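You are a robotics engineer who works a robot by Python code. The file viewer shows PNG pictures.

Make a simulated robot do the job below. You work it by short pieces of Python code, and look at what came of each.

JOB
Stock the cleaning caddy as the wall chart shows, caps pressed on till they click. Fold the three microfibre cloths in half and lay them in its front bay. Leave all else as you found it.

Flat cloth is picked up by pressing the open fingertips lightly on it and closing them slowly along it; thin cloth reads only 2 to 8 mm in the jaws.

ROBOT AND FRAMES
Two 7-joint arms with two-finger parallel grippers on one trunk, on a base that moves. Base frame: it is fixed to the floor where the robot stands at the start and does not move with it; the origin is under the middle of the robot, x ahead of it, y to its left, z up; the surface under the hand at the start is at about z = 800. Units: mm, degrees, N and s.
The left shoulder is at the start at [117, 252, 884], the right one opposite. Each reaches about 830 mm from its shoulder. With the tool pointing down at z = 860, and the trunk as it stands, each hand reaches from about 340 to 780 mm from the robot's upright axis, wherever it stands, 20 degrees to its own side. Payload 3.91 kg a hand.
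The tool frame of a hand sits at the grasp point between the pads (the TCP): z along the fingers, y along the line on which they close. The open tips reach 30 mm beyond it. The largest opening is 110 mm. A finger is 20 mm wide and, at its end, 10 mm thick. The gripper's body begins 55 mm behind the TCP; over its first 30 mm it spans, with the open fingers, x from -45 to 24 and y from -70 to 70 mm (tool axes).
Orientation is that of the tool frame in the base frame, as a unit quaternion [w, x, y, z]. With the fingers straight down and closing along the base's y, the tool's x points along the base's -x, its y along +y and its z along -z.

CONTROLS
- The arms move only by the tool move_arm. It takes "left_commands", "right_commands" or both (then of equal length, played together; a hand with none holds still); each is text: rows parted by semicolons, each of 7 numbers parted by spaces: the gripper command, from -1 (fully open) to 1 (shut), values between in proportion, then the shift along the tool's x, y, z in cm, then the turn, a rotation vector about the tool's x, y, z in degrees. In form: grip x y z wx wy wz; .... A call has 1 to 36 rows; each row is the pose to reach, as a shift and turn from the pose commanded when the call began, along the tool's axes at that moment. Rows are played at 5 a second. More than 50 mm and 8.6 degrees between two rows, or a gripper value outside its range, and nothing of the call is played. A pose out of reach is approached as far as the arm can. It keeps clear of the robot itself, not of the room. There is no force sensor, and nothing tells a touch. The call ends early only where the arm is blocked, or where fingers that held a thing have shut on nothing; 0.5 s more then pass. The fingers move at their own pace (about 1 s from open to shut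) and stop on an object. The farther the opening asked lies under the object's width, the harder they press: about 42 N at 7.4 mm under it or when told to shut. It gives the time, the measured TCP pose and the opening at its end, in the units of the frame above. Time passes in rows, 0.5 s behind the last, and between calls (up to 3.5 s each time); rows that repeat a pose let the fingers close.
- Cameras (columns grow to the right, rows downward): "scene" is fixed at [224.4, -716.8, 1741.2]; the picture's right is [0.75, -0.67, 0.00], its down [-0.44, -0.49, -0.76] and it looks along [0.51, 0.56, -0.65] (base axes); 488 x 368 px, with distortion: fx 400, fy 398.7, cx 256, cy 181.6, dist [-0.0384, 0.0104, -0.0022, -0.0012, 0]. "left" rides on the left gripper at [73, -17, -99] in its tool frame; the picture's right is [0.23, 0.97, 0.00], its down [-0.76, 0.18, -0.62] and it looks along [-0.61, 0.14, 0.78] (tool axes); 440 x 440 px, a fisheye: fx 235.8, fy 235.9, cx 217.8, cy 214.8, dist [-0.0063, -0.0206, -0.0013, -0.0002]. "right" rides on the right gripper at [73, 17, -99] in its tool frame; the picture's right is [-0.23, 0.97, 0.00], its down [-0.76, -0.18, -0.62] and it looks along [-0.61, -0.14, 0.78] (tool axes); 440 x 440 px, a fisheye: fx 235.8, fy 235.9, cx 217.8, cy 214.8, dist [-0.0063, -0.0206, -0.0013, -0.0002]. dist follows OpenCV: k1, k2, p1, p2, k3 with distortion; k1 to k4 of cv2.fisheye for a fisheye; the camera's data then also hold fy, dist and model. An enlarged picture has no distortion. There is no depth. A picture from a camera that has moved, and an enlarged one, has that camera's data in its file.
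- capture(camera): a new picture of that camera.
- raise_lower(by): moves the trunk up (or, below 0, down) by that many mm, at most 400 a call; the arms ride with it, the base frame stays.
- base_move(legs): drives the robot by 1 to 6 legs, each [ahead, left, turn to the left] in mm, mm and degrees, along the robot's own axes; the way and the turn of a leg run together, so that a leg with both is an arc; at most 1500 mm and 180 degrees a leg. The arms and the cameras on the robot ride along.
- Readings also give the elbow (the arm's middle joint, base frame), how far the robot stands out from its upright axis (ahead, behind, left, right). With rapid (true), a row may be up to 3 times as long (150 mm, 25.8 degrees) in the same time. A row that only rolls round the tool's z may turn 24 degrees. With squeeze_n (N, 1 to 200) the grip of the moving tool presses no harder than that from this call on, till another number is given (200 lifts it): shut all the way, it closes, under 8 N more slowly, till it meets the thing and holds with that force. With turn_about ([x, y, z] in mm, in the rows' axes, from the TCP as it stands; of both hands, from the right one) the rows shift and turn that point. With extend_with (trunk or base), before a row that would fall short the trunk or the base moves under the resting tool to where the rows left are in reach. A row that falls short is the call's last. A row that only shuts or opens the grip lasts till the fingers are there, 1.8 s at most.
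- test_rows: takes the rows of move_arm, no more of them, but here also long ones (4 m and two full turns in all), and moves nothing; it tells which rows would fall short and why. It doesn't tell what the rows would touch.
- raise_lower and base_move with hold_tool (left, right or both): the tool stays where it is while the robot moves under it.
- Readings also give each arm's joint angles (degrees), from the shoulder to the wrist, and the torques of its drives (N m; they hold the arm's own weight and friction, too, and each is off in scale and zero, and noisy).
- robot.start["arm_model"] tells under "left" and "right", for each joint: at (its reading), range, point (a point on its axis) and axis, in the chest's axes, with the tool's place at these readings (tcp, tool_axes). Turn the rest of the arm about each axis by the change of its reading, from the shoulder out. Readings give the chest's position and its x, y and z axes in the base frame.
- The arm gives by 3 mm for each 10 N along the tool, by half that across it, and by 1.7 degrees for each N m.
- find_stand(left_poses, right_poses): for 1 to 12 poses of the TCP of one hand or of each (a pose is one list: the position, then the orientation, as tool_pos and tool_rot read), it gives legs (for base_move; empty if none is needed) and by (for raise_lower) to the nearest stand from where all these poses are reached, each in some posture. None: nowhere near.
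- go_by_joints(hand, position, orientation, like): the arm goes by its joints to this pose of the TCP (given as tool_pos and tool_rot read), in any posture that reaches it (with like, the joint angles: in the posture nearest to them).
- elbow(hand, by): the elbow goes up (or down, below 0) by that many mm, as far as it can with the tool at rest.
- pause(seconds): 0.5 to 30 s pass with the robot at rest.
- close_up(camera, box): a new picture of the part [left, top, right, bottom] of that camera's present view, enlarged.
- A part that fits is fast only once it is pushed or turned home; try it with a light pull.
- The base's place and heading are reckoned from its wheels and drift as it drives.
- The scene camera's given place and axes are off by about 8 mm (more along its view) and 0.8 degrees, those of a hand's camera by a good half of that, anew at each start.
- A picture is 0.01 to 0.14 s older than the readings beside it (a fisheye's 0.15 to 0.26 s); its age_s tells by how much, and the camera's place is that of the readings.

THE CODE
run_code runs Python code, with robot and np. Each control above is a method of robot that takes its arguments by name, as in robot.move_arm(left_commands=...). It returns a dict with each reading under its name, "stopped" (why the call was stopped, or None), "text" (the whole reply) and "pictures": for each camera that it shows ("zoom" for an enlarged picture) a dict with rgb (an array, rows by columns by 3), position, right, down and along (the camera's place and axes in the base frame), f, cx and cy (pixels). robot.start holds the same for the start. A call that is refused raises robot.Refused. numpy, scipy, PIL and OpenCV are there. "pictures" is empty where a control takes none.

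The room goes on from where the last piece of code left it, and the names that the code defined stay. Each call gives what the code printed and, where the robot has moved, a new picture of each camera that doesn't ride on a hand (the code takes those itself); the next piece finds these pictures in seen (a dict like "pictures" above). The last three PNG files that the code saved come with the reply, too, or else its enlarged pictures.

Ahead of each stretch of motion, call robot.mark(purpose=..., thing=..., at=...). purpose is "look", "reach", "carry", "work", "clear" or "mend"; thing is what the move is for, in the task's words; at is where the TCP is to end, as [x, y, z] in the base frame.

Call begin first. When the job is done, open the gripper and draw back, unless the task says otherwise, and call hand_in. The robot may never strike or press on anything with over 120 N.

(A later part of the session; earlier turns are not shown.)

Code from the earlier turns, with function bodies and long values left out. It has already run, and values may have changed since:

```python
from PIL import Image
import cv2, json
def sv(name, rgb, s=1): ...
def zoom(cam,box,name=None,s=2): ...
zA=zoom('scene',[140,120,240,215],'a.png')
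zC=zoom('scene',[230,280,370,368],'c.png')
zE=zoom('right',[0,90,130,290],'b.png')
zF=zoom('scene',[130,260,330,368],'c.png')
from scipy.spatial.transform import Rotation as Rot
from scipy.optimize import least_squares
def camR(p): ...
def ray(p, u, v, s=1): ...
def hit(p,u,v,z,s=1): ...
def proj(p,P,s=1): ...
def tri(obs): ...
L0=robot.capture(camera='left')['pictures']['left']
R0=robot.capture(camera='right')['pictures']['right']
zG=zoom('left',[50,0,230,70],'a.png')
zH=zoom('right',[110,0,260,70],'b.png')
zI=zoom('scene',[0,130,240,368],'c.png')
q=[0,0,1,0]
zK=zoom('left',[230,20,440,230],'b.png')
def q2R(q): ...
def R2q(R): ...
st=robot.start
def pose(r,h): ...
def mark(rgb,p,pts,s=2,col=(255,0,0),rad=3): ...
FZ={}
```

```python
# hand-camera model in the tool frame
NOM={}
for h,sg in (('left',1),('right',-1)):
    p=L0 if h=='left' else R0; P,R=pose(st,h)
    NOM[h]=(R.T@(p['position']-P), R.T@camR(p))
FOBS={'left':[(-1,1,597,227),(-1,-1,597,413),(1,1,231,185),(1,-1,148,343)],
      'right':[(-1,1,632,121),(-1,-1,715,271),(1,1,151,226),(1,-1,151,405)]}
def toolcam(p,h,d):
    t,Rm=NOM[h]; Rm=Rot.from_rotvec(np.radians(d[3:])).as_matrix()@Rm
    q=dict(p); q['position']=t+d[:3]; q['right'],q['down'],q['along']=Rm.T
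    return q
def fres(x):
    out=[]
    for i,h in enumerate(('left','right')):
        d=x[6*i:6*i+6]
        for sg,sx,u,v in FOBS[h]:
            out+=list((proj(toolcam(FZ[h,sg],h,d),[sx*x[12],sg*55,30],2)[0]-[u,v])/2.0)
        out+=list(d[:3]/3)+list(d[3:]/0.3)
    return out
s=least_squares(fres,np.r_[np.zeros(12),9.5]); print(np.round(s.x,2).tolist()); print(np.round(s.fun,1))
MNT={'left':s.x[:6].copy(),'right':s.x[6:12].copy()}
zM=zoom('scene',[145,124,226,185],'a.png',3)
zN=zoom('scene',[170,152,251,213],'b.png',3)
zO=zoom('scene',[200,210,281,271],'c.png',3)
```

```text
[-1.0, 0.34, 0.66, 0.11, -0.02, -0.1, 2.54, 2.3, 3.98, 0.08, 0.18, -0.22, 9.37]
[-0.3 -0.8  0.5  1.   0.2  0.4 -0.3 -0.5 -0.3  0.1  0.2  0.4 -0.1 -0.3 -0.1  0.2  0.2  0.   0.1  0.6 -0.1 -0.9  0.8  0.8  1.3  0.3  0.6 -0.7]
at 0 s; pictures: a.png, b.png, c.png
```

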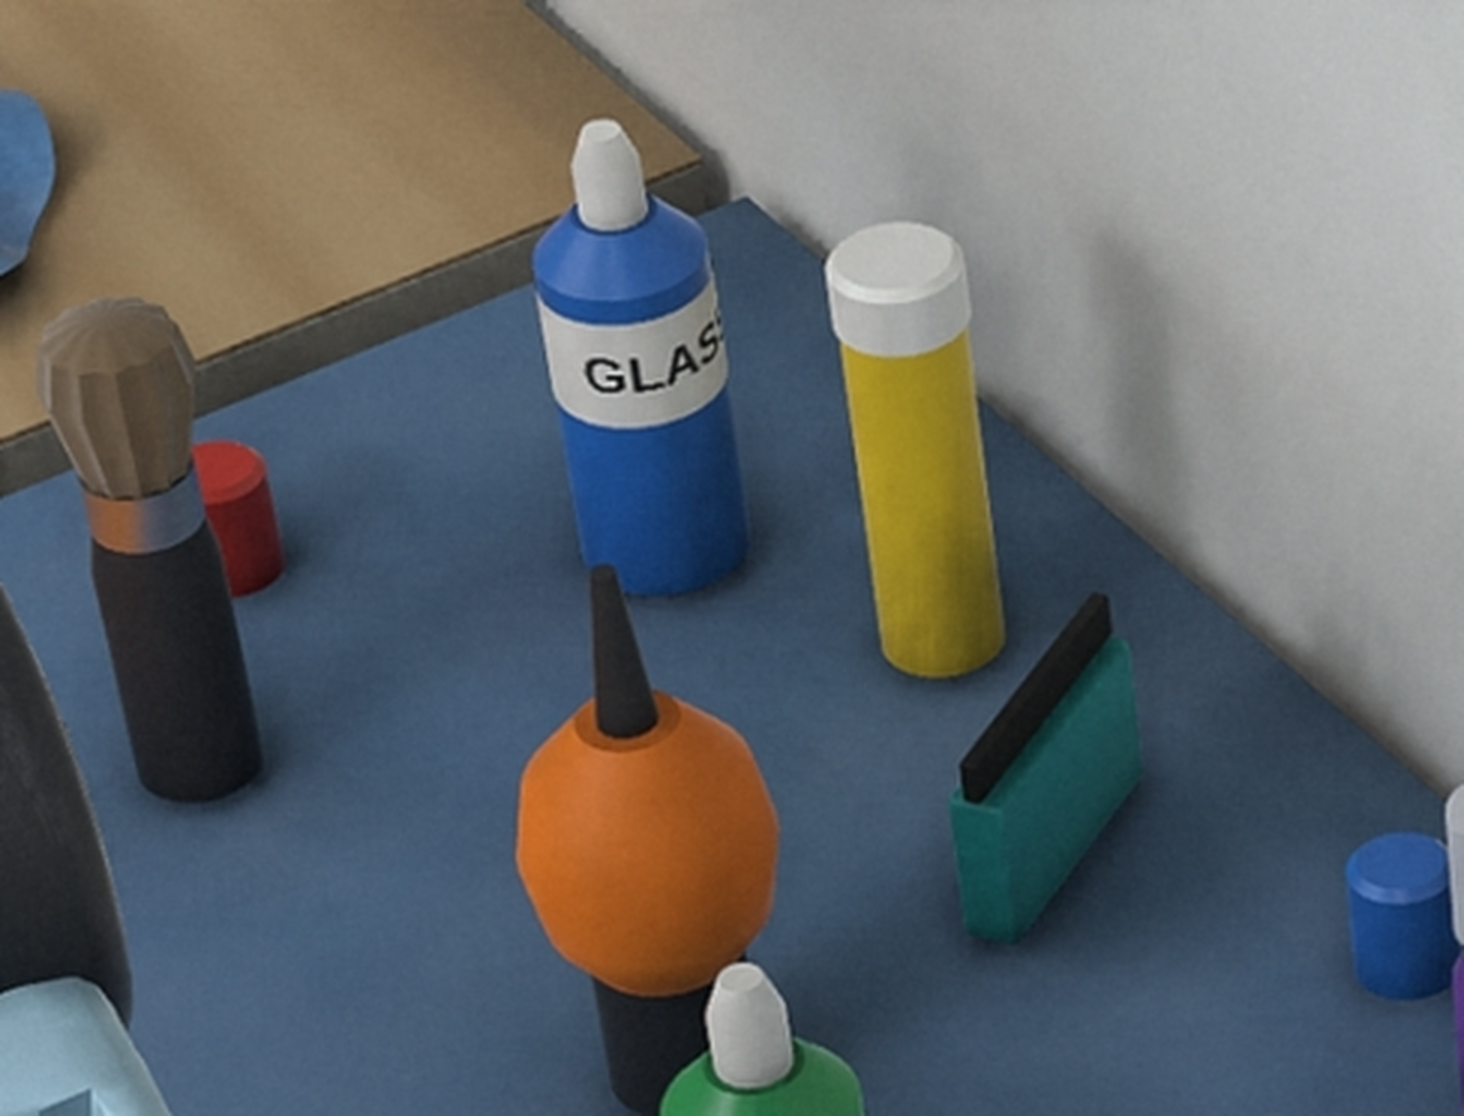

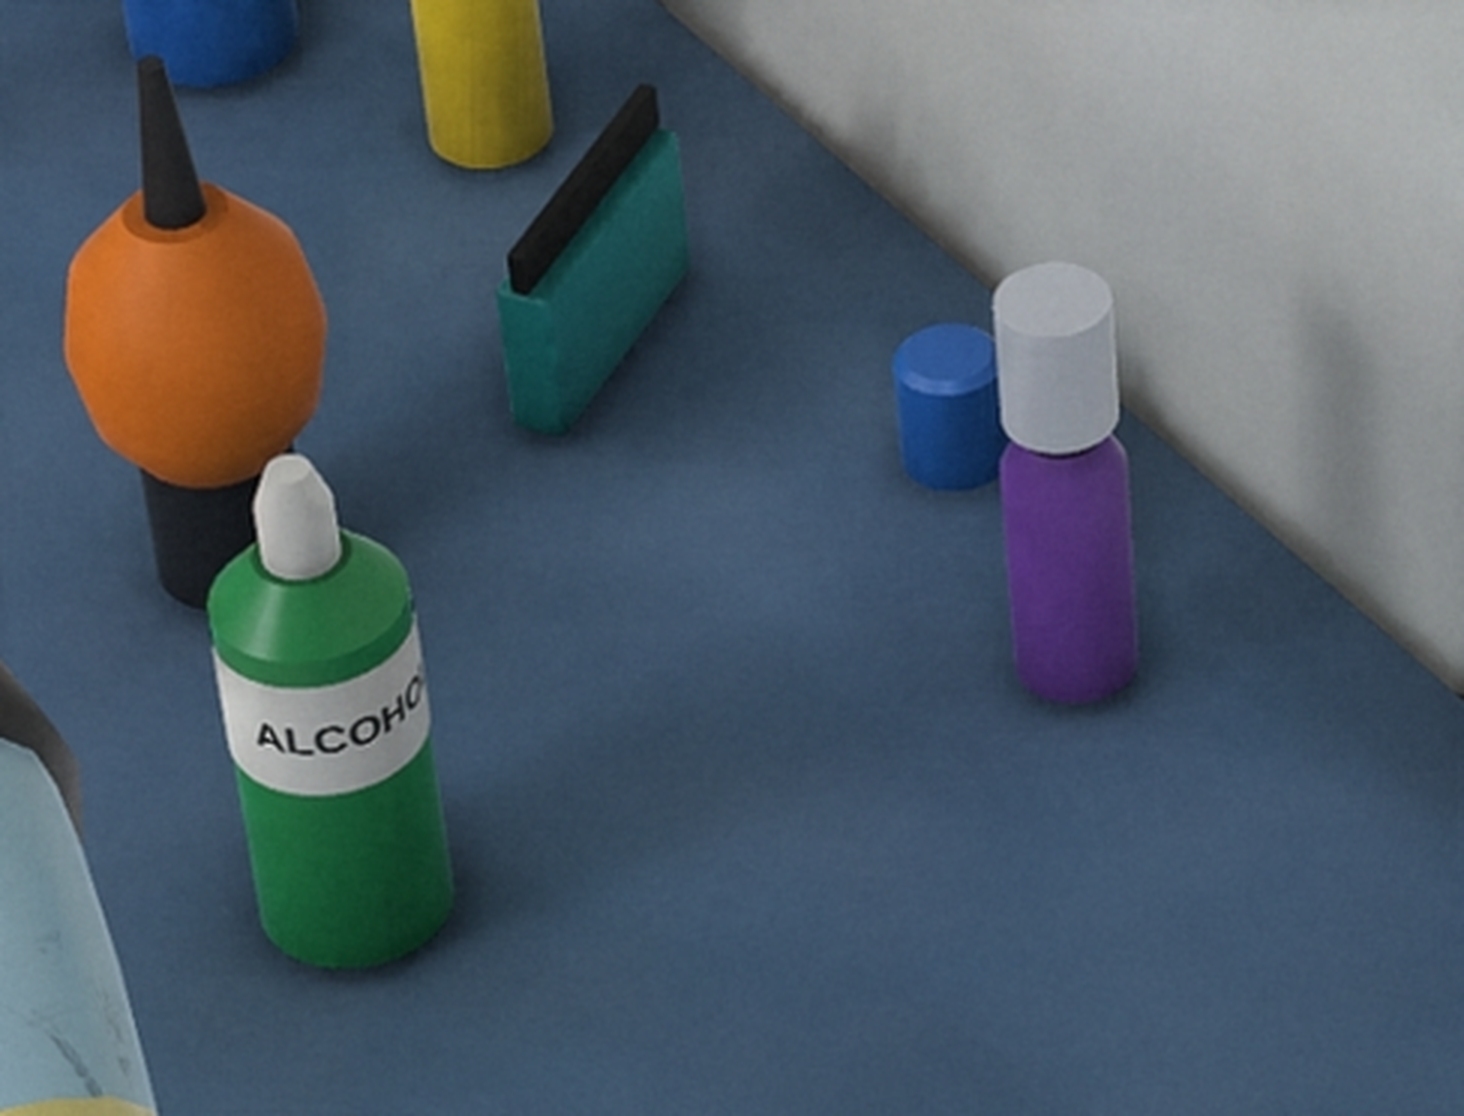

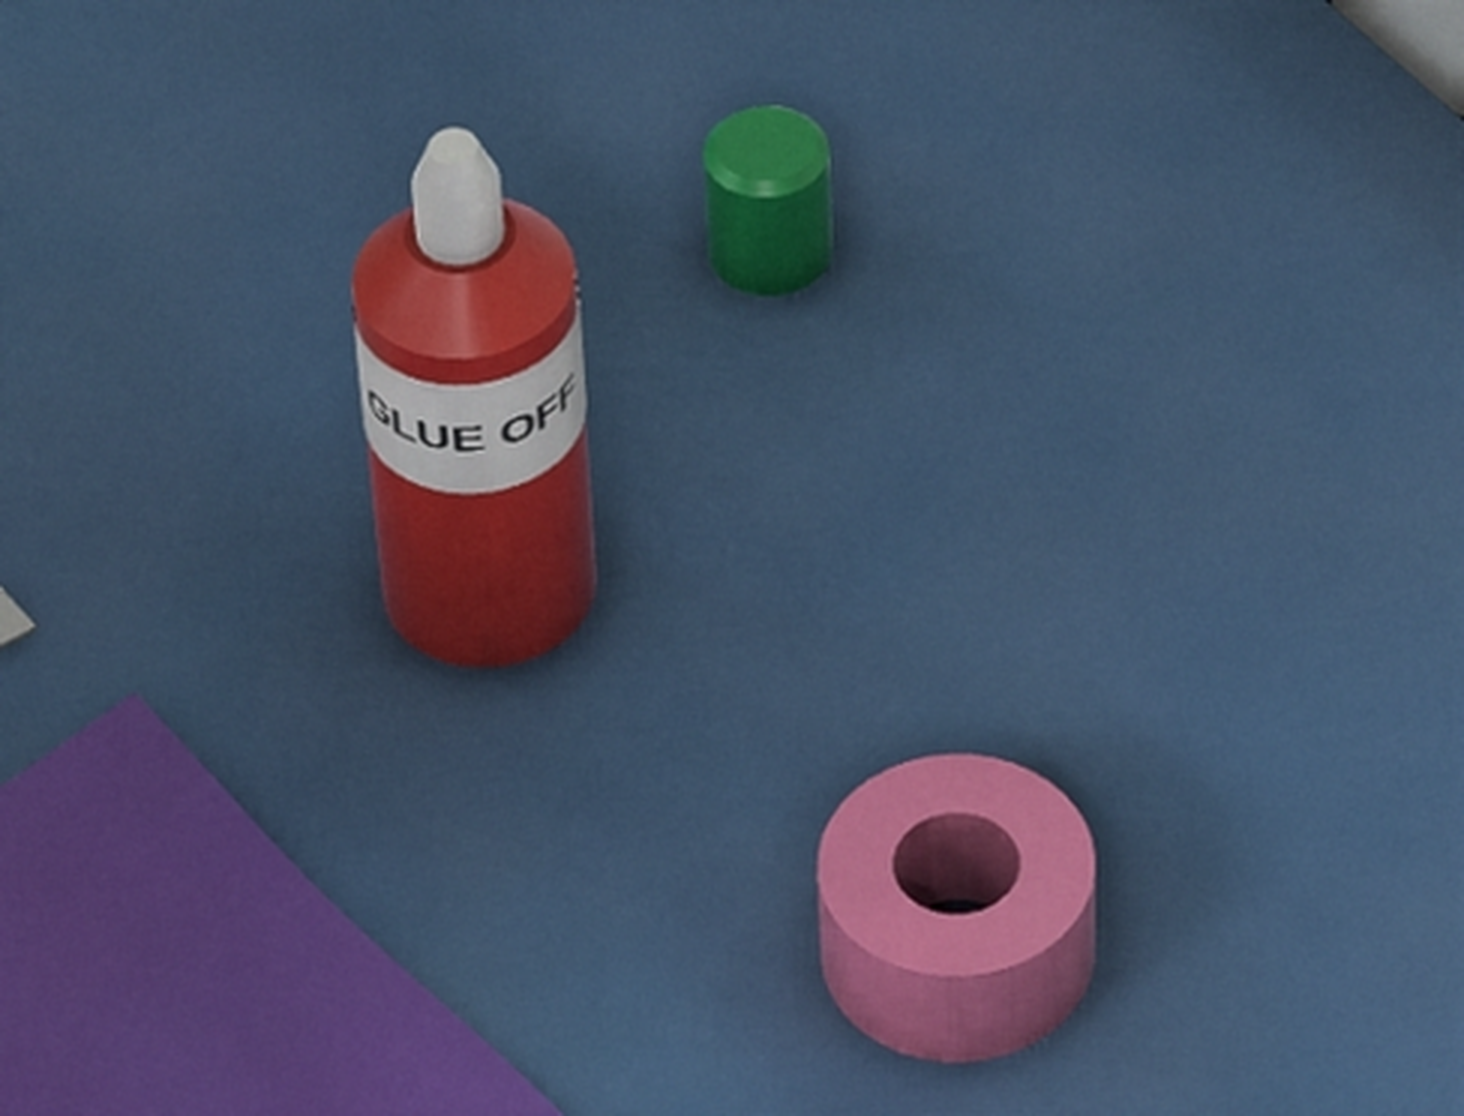

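```python
def corr(p,d,about=None):
    q=dict(p); dR=Rot.from_rotvec(np.radians(d[3:6])).as_matrix()
    pos=np.array(p['position'],float)
    if about is not None: pos=about+dR@(pos-about)
    q['position']=pos+d[:3]; q['right'],q['down'],q['along']=(dR@camR(p)).T
    return q
def handcam(p,h,d=None):
    # apply the mount correction to a hand picture; tool pose is taken from the picture's own told pose
    if d is None: d=MNT[h]
    t,Rm=NOM[h]; R=camR(p)@Rm.T; P=np.array(p['position'])-R@t
    q=dict(p); q['position']=P+R@(t+d[:3]); q['right'],q['down'],q['along']=(R@Rot.from_rotvec(np.radians(d[3:6])).as_matrix()@Rm).T
    q['P']=P;q['R']=R
    return q
OBS={ # name:(zgroup,[(pic,cam,u,v,s)])
'pFL':('t',[(zO,'s',138,692,3),(R0,'r',512,414,2),(L0,'l',42,347,2),(zG,'l',389,755,2)]),
'wFR':('t',[(zO,'s',36,627,3),(R0,'r',540,408,2),(zG,'l',415,759,2)]),
'pNL':('t',[(zI,'s',411,498,2),(zH,'r',783,695,2),(zG,'l',255,400,2)]),
'pNR':('t',[(zF,'s',210,666,2),(zH,'r',12,828,2),(zE,'r',612,189,2)]),
'pFR':('t',[(zC,'s',195,243,2),(zG,'l',48,670,2)]),
'wNL':('t',[(R0,'r',820,142,2),(zG,'l',710,577,2)]),
'wNR':('t',[(zI,'s',390,477,2),(R0,'r',537,95,2),(zG,'l',306,410,2)]),
'oNR':('t',[(R0,'r',835,145,2),(zG,'l',737,583,2)]),
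'oFR':('t',[(R0,'r',796,385,2),(FZ['left',-1],'l',628,628,2)]),
'wFL':('t',[(R0,'r',776,389,2),(FZ['left',-1],'l',517,607,2)]),
'oNL':('t',[(zI,'s',262,153,2),(zK,'l',205,678,2)]),
'orange':('c',[(zC,'s',222,404,2),(FZ['right',-1],'r',180,304,2)]),
'purple':('c',[(zC,'s',348,551,2),(zE,'r',574,604,2)]),
'green':('c',[(zC,'s',455,418,2),(FZ['right',-1],'r',120,493,2)]),
'red':('c',[(zC,'s',576,551,2),(zE,'r',570,671,2)]),
'yellow':('c',[(zC,'s',707,693,2),(zE,'r',497,679,2)]),
'cNL':('c',[(zF,'s',260,686,2),(zE,'r',497,238,2)]),
'cFL':('c',[(zC,'s',352,186,2),(zG,'l',39,710,2)]),
'roll':(None,[(zO,'s',956,863,3),(R0,'r',388,504,2),(zG,'l',251,796,2)]),
'redtip':(None,[(zO,'s',454,145,3),(zG,'l',279,862,2)]),
'legL':('f',[(zI,'s',283,565,2),(zK,'l',141,543,2),(R0,'r',697,73,2)]),
}
names=list(OBS)
def camfix(pic,c,x):
    if c=='s': return corr(pic,x[0:6])
    h='left' if c=='l' else 'right'; i=6 if c=='l' else 12
    q=handcam(pic,h); return corr(q,x[i:i+6],q['P'])
P0=[]
for n in names:
    P0.append(tri([ray(camfix(o[0],o[1],np.zeros(20)),*o[2:]) for o in OBS[n][1]])[0])
def bres(x):
    out=list(x[0:3]/5)+list(x[3:6]/0.5)+list(x[6:9]/2)+list(x[9:12]/0.35)+list(x[12:15]/2)+list(x[15:18]/0.35)
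    for k,n in enumerate(names):
        P=x[20+3*k:23+3*k]; g=OBS[n][0]
        if g=='t': out.append((P[2]-x[18])/0.5)
        if g=='c': out.append((P[2]-x[19])/0.3)
        if g=='f': out.append(P[2]/10)
        for pic,c,u,v,s_ in OBS[n][1]:
            q=camfix(pic,c,x); o,d=ray(q,u,v,s_); e=np.cross(d,(P-o)/np.linalg.norm(P-o))
            out+=list(e/(0.0007 if c=='s' else 0.002))
    return np.array(out)
s=least_squares(bres,np.r_[np.zeros(18),805,838,np.ravel(P0)],loss='soft_l1')
X=s.x; print(np.round(X[:20],2).tolist()); print('rms',np.sqrt(np.mean(s.fun**2)),np.abs(s.fun).max())
for k,n in enumerate(names): print(n,X[20+3*k:23+3*k])
SC=X[:6].copy()
```

```text
[3.66, -1.69, -10.55, 0.22, 0.15, -0.52, -0.17, 3.2, -0.87, 0.12, 1.2, 0.02, -0.31, -2.07, 1.54, -0.27, -0.15, -0.02, 801.49, 834.96]
rms 4.079749346744006 42.39260800687822
pFL [639.1 -46.1 801.4]
wFR [636.9 -22.2 801.6]
pNL [390.7 -19.8 801.3]
pNR [ 368.6 -268.2  801.3]
pFR [ 618.  -293.1  801.7]
wNL [416.6 258.8 801.6]
wNR [387.5   9.3 801.6]
oNR [415.9 279.3 801.7]
oFR [665.4 257.5 801.3]
wFL [664.9 227.3 801.5]
oNL [435.7 524.6 801.4]
orange [ 568.7 -360.9  835. ]
purple [ 563.7 -427.7  835. ]
green [ 624.4 -419.3  835. ]
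red [ 619.5 -479.   835. ]
yellow [ 615.3 -538.4  835. ]
cNL [ 375.3 -308.   834.9]
cFL [ 662.8 -330.   834.9]
roll [ 704.9 -175.6  822.3]
redtip [697.3 -66.1 907. ]
legL [321.7 594.   11.1]
at 0 s; pictures: none, as the robot has not moved
```

```python
def report(X):
    for k,n in enumerate(names):
        P=X[20+3*k:23+3*k]; e=[]
        for pic,c,u,v,s_ in OBS[n][1]:
            q=camfix(pic,c,X); o,d=ray(q,u,v,s_); e.append((c,round(float(np.linalg.norm(np.cross(d,P-o))),1)))
        print(n,P,e)
report(X)
```

```text
pFL [639.1 -46.1 801.4] [('s', 1.4), ('r', 1.0), ('l', 2.5), ('l', 0.3)]
wFR [636.9 -22.2 801.6] [('s', 0.9), ('r', 0.4), ('l', 0.9)]
pNL [390.7 -19.8 801.3] [('s', 2.4), ('r', 0.6), ('l', 0.3)]
pNR [ 368.6 -268.2  801.3] [('s', 0.6), ('r', 0.1), ('r', 0.5)]
pFR [ 618.  -293.1  801.7] [('s', 0.2), ('l', 2.0)]
wNL [416.6 258.8 801.6] [('r', 0.8), ('l', 0.6)]
wNR [387.5   9.3 801.6] [('s', 0.5), ('r', 0.1), ('l', 0.5)]
oNR [415.9 279.3 801.7] [('r', 1.3), ('l', 0.5)]
oFR [665.4 257.5 801.3] [('r', 1.2), ('l', 0.5)]
wFL [664.9 227.3 801.5] [('r', 0.5), ('l', 0.5)]
oNL [435.7 524.6 801.4] [('s', 57.8), ('l', 1.6)]
orange [ 568.7 -360.9  835. ] [('s', 0.3), ('r', 0.8)]
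purple [ 563.7 -427.7  835. ] [('s', 0.2), ('r', 0.6)]
green [ 624.4 -419.3  835. ] [('s', 0.1), ('r', 0.3)]
red [ 619.5 -479.   835. ] [('s', 0.1), ('r', 0.2)]
yellow [ 615.3 -538.4  835. ] [('s', 0.1), ('r', 0.4)]
cNL [ 375.3 -308.   834.9] [('s', 0.4), ('r', 0.6)]
cFL [ 662.8 -330.   834.9] [('s', 0.4), ('l', 26.4)]
roll [ 704.9 -175.6  822.3] [('s', 0.4), ('r', 1.3), ('l', 0.9)]
redtip [697.3 -66.1 907. ] [('s', 0.5), ('l', 1.3)]
legL [321.7 594.   11.1] [('s', 1.1), ('l', 2.4), ('r', 1.2)]
at 0 s; pictures: none, as the robot has not moved
```

```python
OBS['oNL']=('t',[(zK,'l',205,678,2)]); OBS['cFL']=('c',[(zC,'s',352,186,2)])
s=least_squares(bres,X,loss='soft_l1'); X=s.x; print(np.round(X[:20],2).tolist()); print('rms',np.sqrt(np.mean(s.fun**2)),np.abs(s.fun).max())
report(X); SC=X[:6].copy(); ZT=X[18]-0.7; ZC=X[19]
def sc(p): return corr(p,SC)
def circ(c,r,n=48):
    a=np.linspace(0,2*np.pi,n,endpoint=False); return np.array(c)+np.stack([r*np.cos(a),r*np.sin(a),0*a],1)
def base_from(p,uL,uR,ubot,s,z):
    # left, right and nearest points of the foot circle
    pts=np.array([hit(p,*u,z,s) for u in (uL,uR,ubot)])
    f=least_squares(lambda x:np.linalg.norm(pts[:,:2]-x[:2],axis=1)-x[2],[*pts[:2,:2].mean(0),10]).x
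    return f
def h_on_axis(p,xy,u,v,s):
    o,d=ray(p,u,v,s); t=np.dot(np.array(xy)-o[:2],d[:2])/np.dot(d[:2],d[:2]); P=o+t*d
    return round(P[2]-ZT,1), round(float(np.linalg.norm(P[:2]-xy)),1)
M,N,O=sc(zM),sc(zN),sc(zO)
IT={}
for n,p,a,b,c,tops in [
 ('blueB',M,(581,548),(749,535),(668,597),[(602,130),(605,168),(616,205),(622,258)]),
 ('swab',M,(879,640),(1004,630),(942,677),[(895,258),(903,311)]),
 ('brush',M,(138,765),(262,752),(200,802),[(114,315),(116,375),(140,455),(150,510),(156,555)]),
 ('greenB',N,(259,903),(453,888),(358,969),[(290,465),(295,508),(303,552),(310,598)]),
 ('roller',N,(1015,662),(1138,655),(1078,704),[(1053,299),(1060,412),(1065,470)]),
 ('bluecap',N,(901,452),(1003,448),(952,490),[(945,352)]),
 ('redB',O,(384,590),(597,578),(492,668),[(454,143),(457,186),(461,232),(465,280)]),
 ('greencap',O,(710,247),(832,245),(771,296),[(767,144)]),
 ('roll',O,(822,952),(1095,950),(958,1063),[(956,863)])]:
    f=base_from(p,a,b,c,3,ZT); IT[n]=f
    print(n,f,'heights',[h_on_axis(p,f[:2],*t,3) for t in tops])
print('redcap top',hit(M,222,467,ZT+25,3))
for uv in [(966,930),(1013,943),(1142,778)]: print('sq',hit(M,*uv,ZT,3))
a=hit(M,1013,943,ZT,3); print('sq h',h_on_axis(M,a[:2],997,808,3),h_on_axis(M,a[:2],975,770,3))
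print('blower',tri([ray(M,602,569,3)]+[(np.array([0,0,0.]),np.array([0,0,1.]))])[0], base_from(M,(610,1068),(760,1055),(682,1118),3,ZT))
f=base_from(M,(610,1068),(760,1055),(682,1118),3,ZT); IT['blower']=f
print([h_on_axis(M,f[:2],*t,3) for t in [(602,569),(627,722),(648,840),(517,845),(779,830)]])
C=sc(zC)
for n,(u,v),(a,b),(ao,bo) in [('blue',(342,295),(290,395),(275,409)),('orange',(222,404),(177,268),(162,283)),('green',(455,418),(401,509),(385,525)),('red',(576,551),(520,632),(503,649)),('purple',(348,551),(309,387),(293,403)),('yellow',(707,693),(664,751),(647,767))]:
    print(n,hit(C,u,v,ZC,2),'d',np.linalg.norm(hit(C,a,v,ZC,2)-hit(C,b,v,ZC,2)).round(1),np.linalg.norm(hit(C,ao,v,ZC,2)-hit(C,bo,v,ZC,2)).round(1))
E=camfix(zE,'r',X)
for n,uv in dict(black=(428,686),pegbase=(362,633),cNR=(0,340),bayFR=(275,597),bayFL=(695,547),cFR=(425,716)).items(): print(n,hit(E,*uv,ZC,2))
```

```text
[2.76, 1.72, -6.36, -0.05, 0.19, -0.83, -0.57, 1.9, -0.36, 0.31, 0.94, 0.11, 0.16, -2.84, 1.2, -0.35, -0.37, -0.12, 800.59, 835.12]
rms 0.5252406293209025 2.6782977758612145
pFL [641.6 -47.7 800.5] [('s', 1.3), ('r', 0.9), ('l', 2.7), ('l', 0.3)]
wFR [639.5 -23.7 800.6] [('s', 0.6), ('r', 0.2), ('l', 0.7)]
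pNL [392.4 -20.7 800.4] [('s', 2.2), ('r', 0.5), ('l', 0.6)]
pNR [ 369.6 -269.1  800.5] [('s', 0.3), ('r', 0.2), ('r', 0.3)]
pFR [ 619.8 -294.8  800.7] [('s', 0.1), ('l', 1.4)]
wNL [418.1 257.9 800.7] [('r', 0.4), ('l', 0.2)]
wNR [389.2   8.4 800.7] [('s', 0.4), ('r', 0.2), ('l', 0.1)]
oNR [417.4 278.5 800.8] [('r', 1.0), ('l', 0.4)]
oFR [668.1 256.8 800.4] [('r', 1.2), ('l', 0.5)]
wFL [667.4 226.5 800.6] [('r', 0.5), ('l', 0.6)]
oNL [435.  525.4 800.6] [('l', 0.0)]
orange [ 569.7 -362.7  835.2] [('s', 0.3), ('r', 0.7)]
purple [ 564.5 -429.5  835.1] [('s', 0.2), ('r', 0.5)]
green [ 625.4 -421.4  835.1] [('s', 0.1), ('r', 0.3)]
red [ 620.3 -481.2  835.1] [('s', 0.0), ('r', 0.1)]
yellow [ 615.9 -540.7  835.1] [('s', 0.1), ('r', 0.2)]
cNL [ 376.1 -308.6  835. ] [('s', 0.5), ('r', 0.7)]
cFL [ 664.5 -332.4  835.1] [('s', 0.0)]
roll [ 707.5 -177.6  821.2] [('s', 0.4), ('r', 1.0), ('l', 0.9)]
redtip [699.9 -68.1 906.3] [('s', 0.6), ('l', 1.6)]
legL [326.5 597.3  -1.2] [('s', 0.7), ('l', 0.7), ('r', 1.8)]
blueB [856.3 396.4  18. ] heights [(np.float64(106.9), 0.3), (np.float64(97.7), 0.3), (np.float64(88.3), 0.8), (np.float64(75.1), 0.3)]
swab [880.8 329.7  13.2] heights [(np.float64(97.5), 0.1), (np.float64(84.4), 0.4)]
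brush [742.5 399.9  12.8] heights [(np.float64(112.9), 1.8), (np.float64(98.8), 0.2), (np.float64(78.9), 1.1), (np.float64(65.3), 0.8), (np.float64(54.1), 0.1)]
greenB [722.  155.6  18.1] heights [(np.float64(107.1), 0.2), (np.float64(97.1), 0.1), (np.float64(86.7), 0.1), (np.float64(75.7), 0.1)]
roller [863.9 115.6  12. ] heights [(np.float64(90.7), 0.3), (np.float64(63.4), 0.3), (np.float64(49.0), 0.0)]
bluecap [885.2 180.2  10.4] heights [(np.float64(27.0), 0.2)]
redB [700.9 -68.2  17.9] heights [(np.float64(107.2), 0.5), (np.float64(97.3), 0.6), (np.float64(86.6), 0.5), (np.float64(75.3), 0.4)]
greencap [786.2 -42.5  10.8] heights [(np.float64(27.1), 0.0)]
roll [ 707.4 -178.2   21.9] heights [(np.float64(22.4), 0.2)]
redcap top [786.5 454.1 824.9]
sq [827.2 248.5 799.9]
sq [831.7 238.8 799.9]
sq [883.1 263.4 799.9]
sq h (np.float64(35.0), 0.1) (np.float64(45.1), 3.3)
blower [ 238.3 -131.5 1355.4] [761.1 251.8  14.8]
[(np.float64(123.4), 0.4), (np.float64(87.1), 0.4), (np.float64(58.2), 0.0), (np.float64(62.2), 24.5), (np.float64(56.3), 24.8)]
blue [ 630.  -361.5  835.1] d 37.8 48.3
orange [ 569.4 -362.7  835.1] d 31.8 42.2
green [ 625.3 -421.4  835.1] d 37.5 48.6
red [ 620.4 -481.2  835.1] d 37.5 48.8
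purple [ 564.3 -429.5  835.1] d 26.1 36.8
yellow [ 615.9 -540.7  835.1] d 28.0 38.6
black [ 611.1 -598.6  835.1]
pegbase [ 555.6 -594.5  835.1]
cNR [ 358.9 -578.6  835.1]
bayFR [ 516.5 -619.4  835.1]
bayFL [ 541.6 -323.3  835.1]
cFR [ 639.9 -632.7  835.1]
at 0 s; pictures: none, as the robot has not moved
```

```python
RD=np.diag([-1.,1,-1])
def ori(yaw,tilt=0,roll=0):
    return Rot.from_euler('z',yaw,degrees=True).as_matrix()@Rot.from_euler('y',-tilt,degrees=True).as_matrix()@Rot.from_euler('x',roll,degrees=True).as_matrix()@RD
def tcp_for(xy,z,yaw,tilt,off=18):
    R=ori(yaw,tilt); return np.array([xy[0],xy[1],z])-off*R[:,2],R
def PP(xy,z,yaw,tilt):
    P,R=tcp_for(xy,z,yaw,tilt); return [float(v) for v in P]+R2q(R)
XY=dict(blueB=(856.3,396.4),swab=(880.8,329.7),brush=(742.5,399.9),greenB=(722,155.6),roller=(863.9,115.6),bluecap=(885.2,180.2),redB=(700.9,-68.2),greencap=(786.2,-42.5),roll=(707.4,-178.2),redcap=(786,453),blower=(761.1,251.8),sq=(855,256))
HO=dict(blue=(630,-361.5),green=(625.3,-421.4),red=(620.4,-481.2),yellow=(615.9,-540.7),black=(611,-600.5),orange=(569.5,-362.7),purple=(564.4,-429.5),slot=(558,-510),peg=(551,-594))
T=30
picks=[PP(XY['blueB'],930,10,T),PP(XY['swab'],885,0,T),PP(XY['bluecap'],816,-5,T),PP(XY['redcap'],816,20,T),PP(XY['greenB'],900,0,T)]
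for lab,ps in [('picks',picks),
  ('picks+blue',picks+[PP(HO['blue'],945,-55,T),PP(HO['orange'],900,-60,T)]),
  ('picks+red',picks+[PP(HO['red'],945,-60,T),PP(HO['purple'],900,-60,T)]),
  ('picks+black',picks+[PP(HO['black'],910,-65,T)]),
  ('holes',[PP(HO['black'],910,-65,T),PP(HO['blue'],945,-55,T)]),
  ]:
    try: print(lab,robot.find_stand(left_poses=ps)['text'].replace('\n',' '))
    except Exception as e: print(lab,e)
z1=zoom('right',[120,0,330,40],'a.png'); z2=zoom('left',[100,0,330,40],'b.png')
```

```text
picks legs: [[150.0, 0.0, 0.0], [0.0, 0.0, -15.0]] by: 0.0
picks+blue legs: [[150.0, -75.0, 0.0], [0.0, 0.0, -15.0]] by: 100.0
picks+red legs: [[225.0, -150.0, 0.0], [0.0, 0.0, -15.0]] by: 200.0
picks+black legs: [[150.0, -75.0, 0.0], [0.0, 0.0, -60.0]] by: 200.0
holes legs: [[150.0, -300.0, 0.0], [0.0, 0.0, -15.0]] by: 100.0
at 0 s; pictures: scene, a.png, b.png
```

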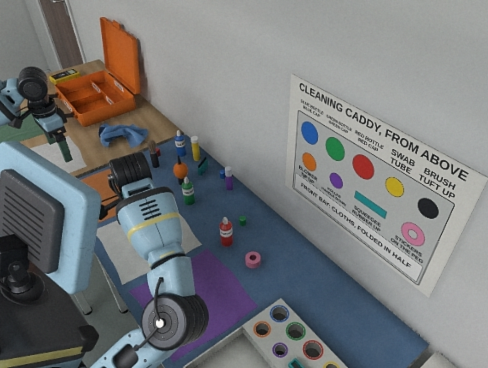

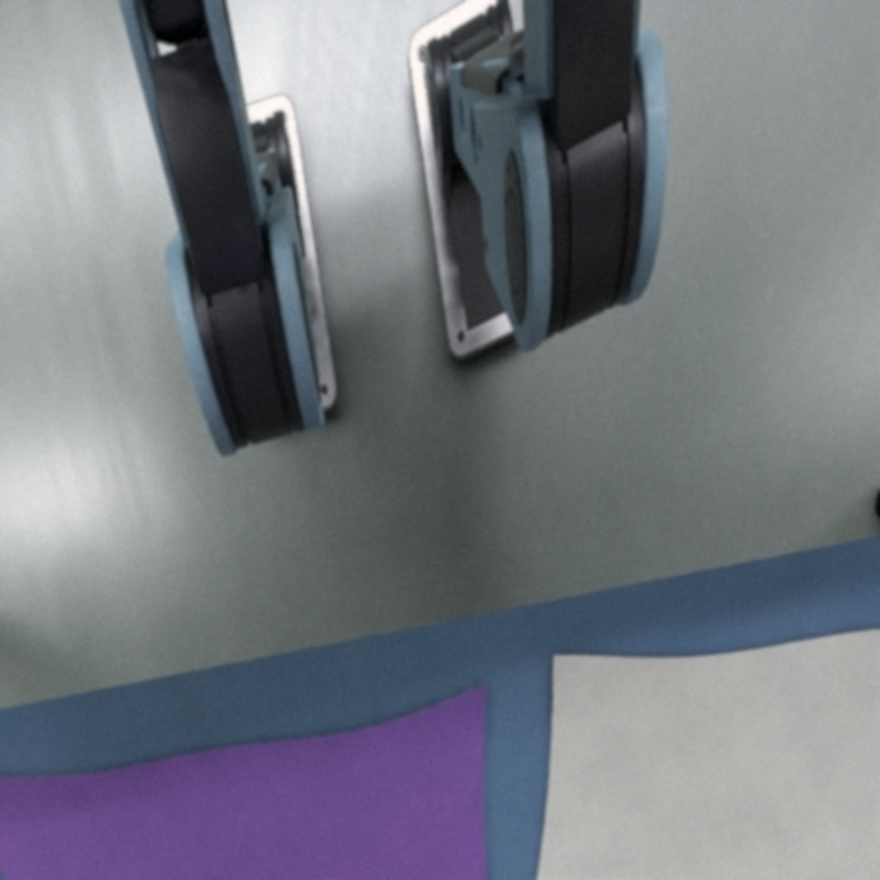

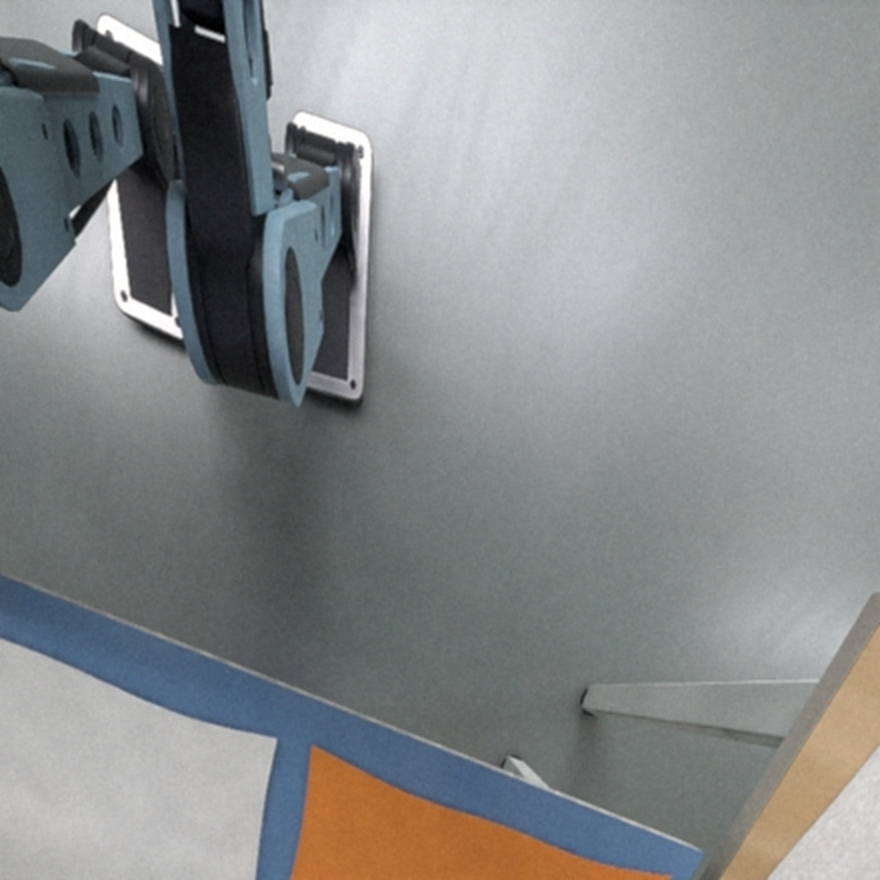

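```python
za=zoom('scene',[0,62,110,170],'a.png',3)
zb=zoom('left',[0,200,200,440],'b.png'); zc=zoom('right',[300,100,440,300],'c.png')
```

```text
at 0 s; pictures: a.png, b.png, c.png
```

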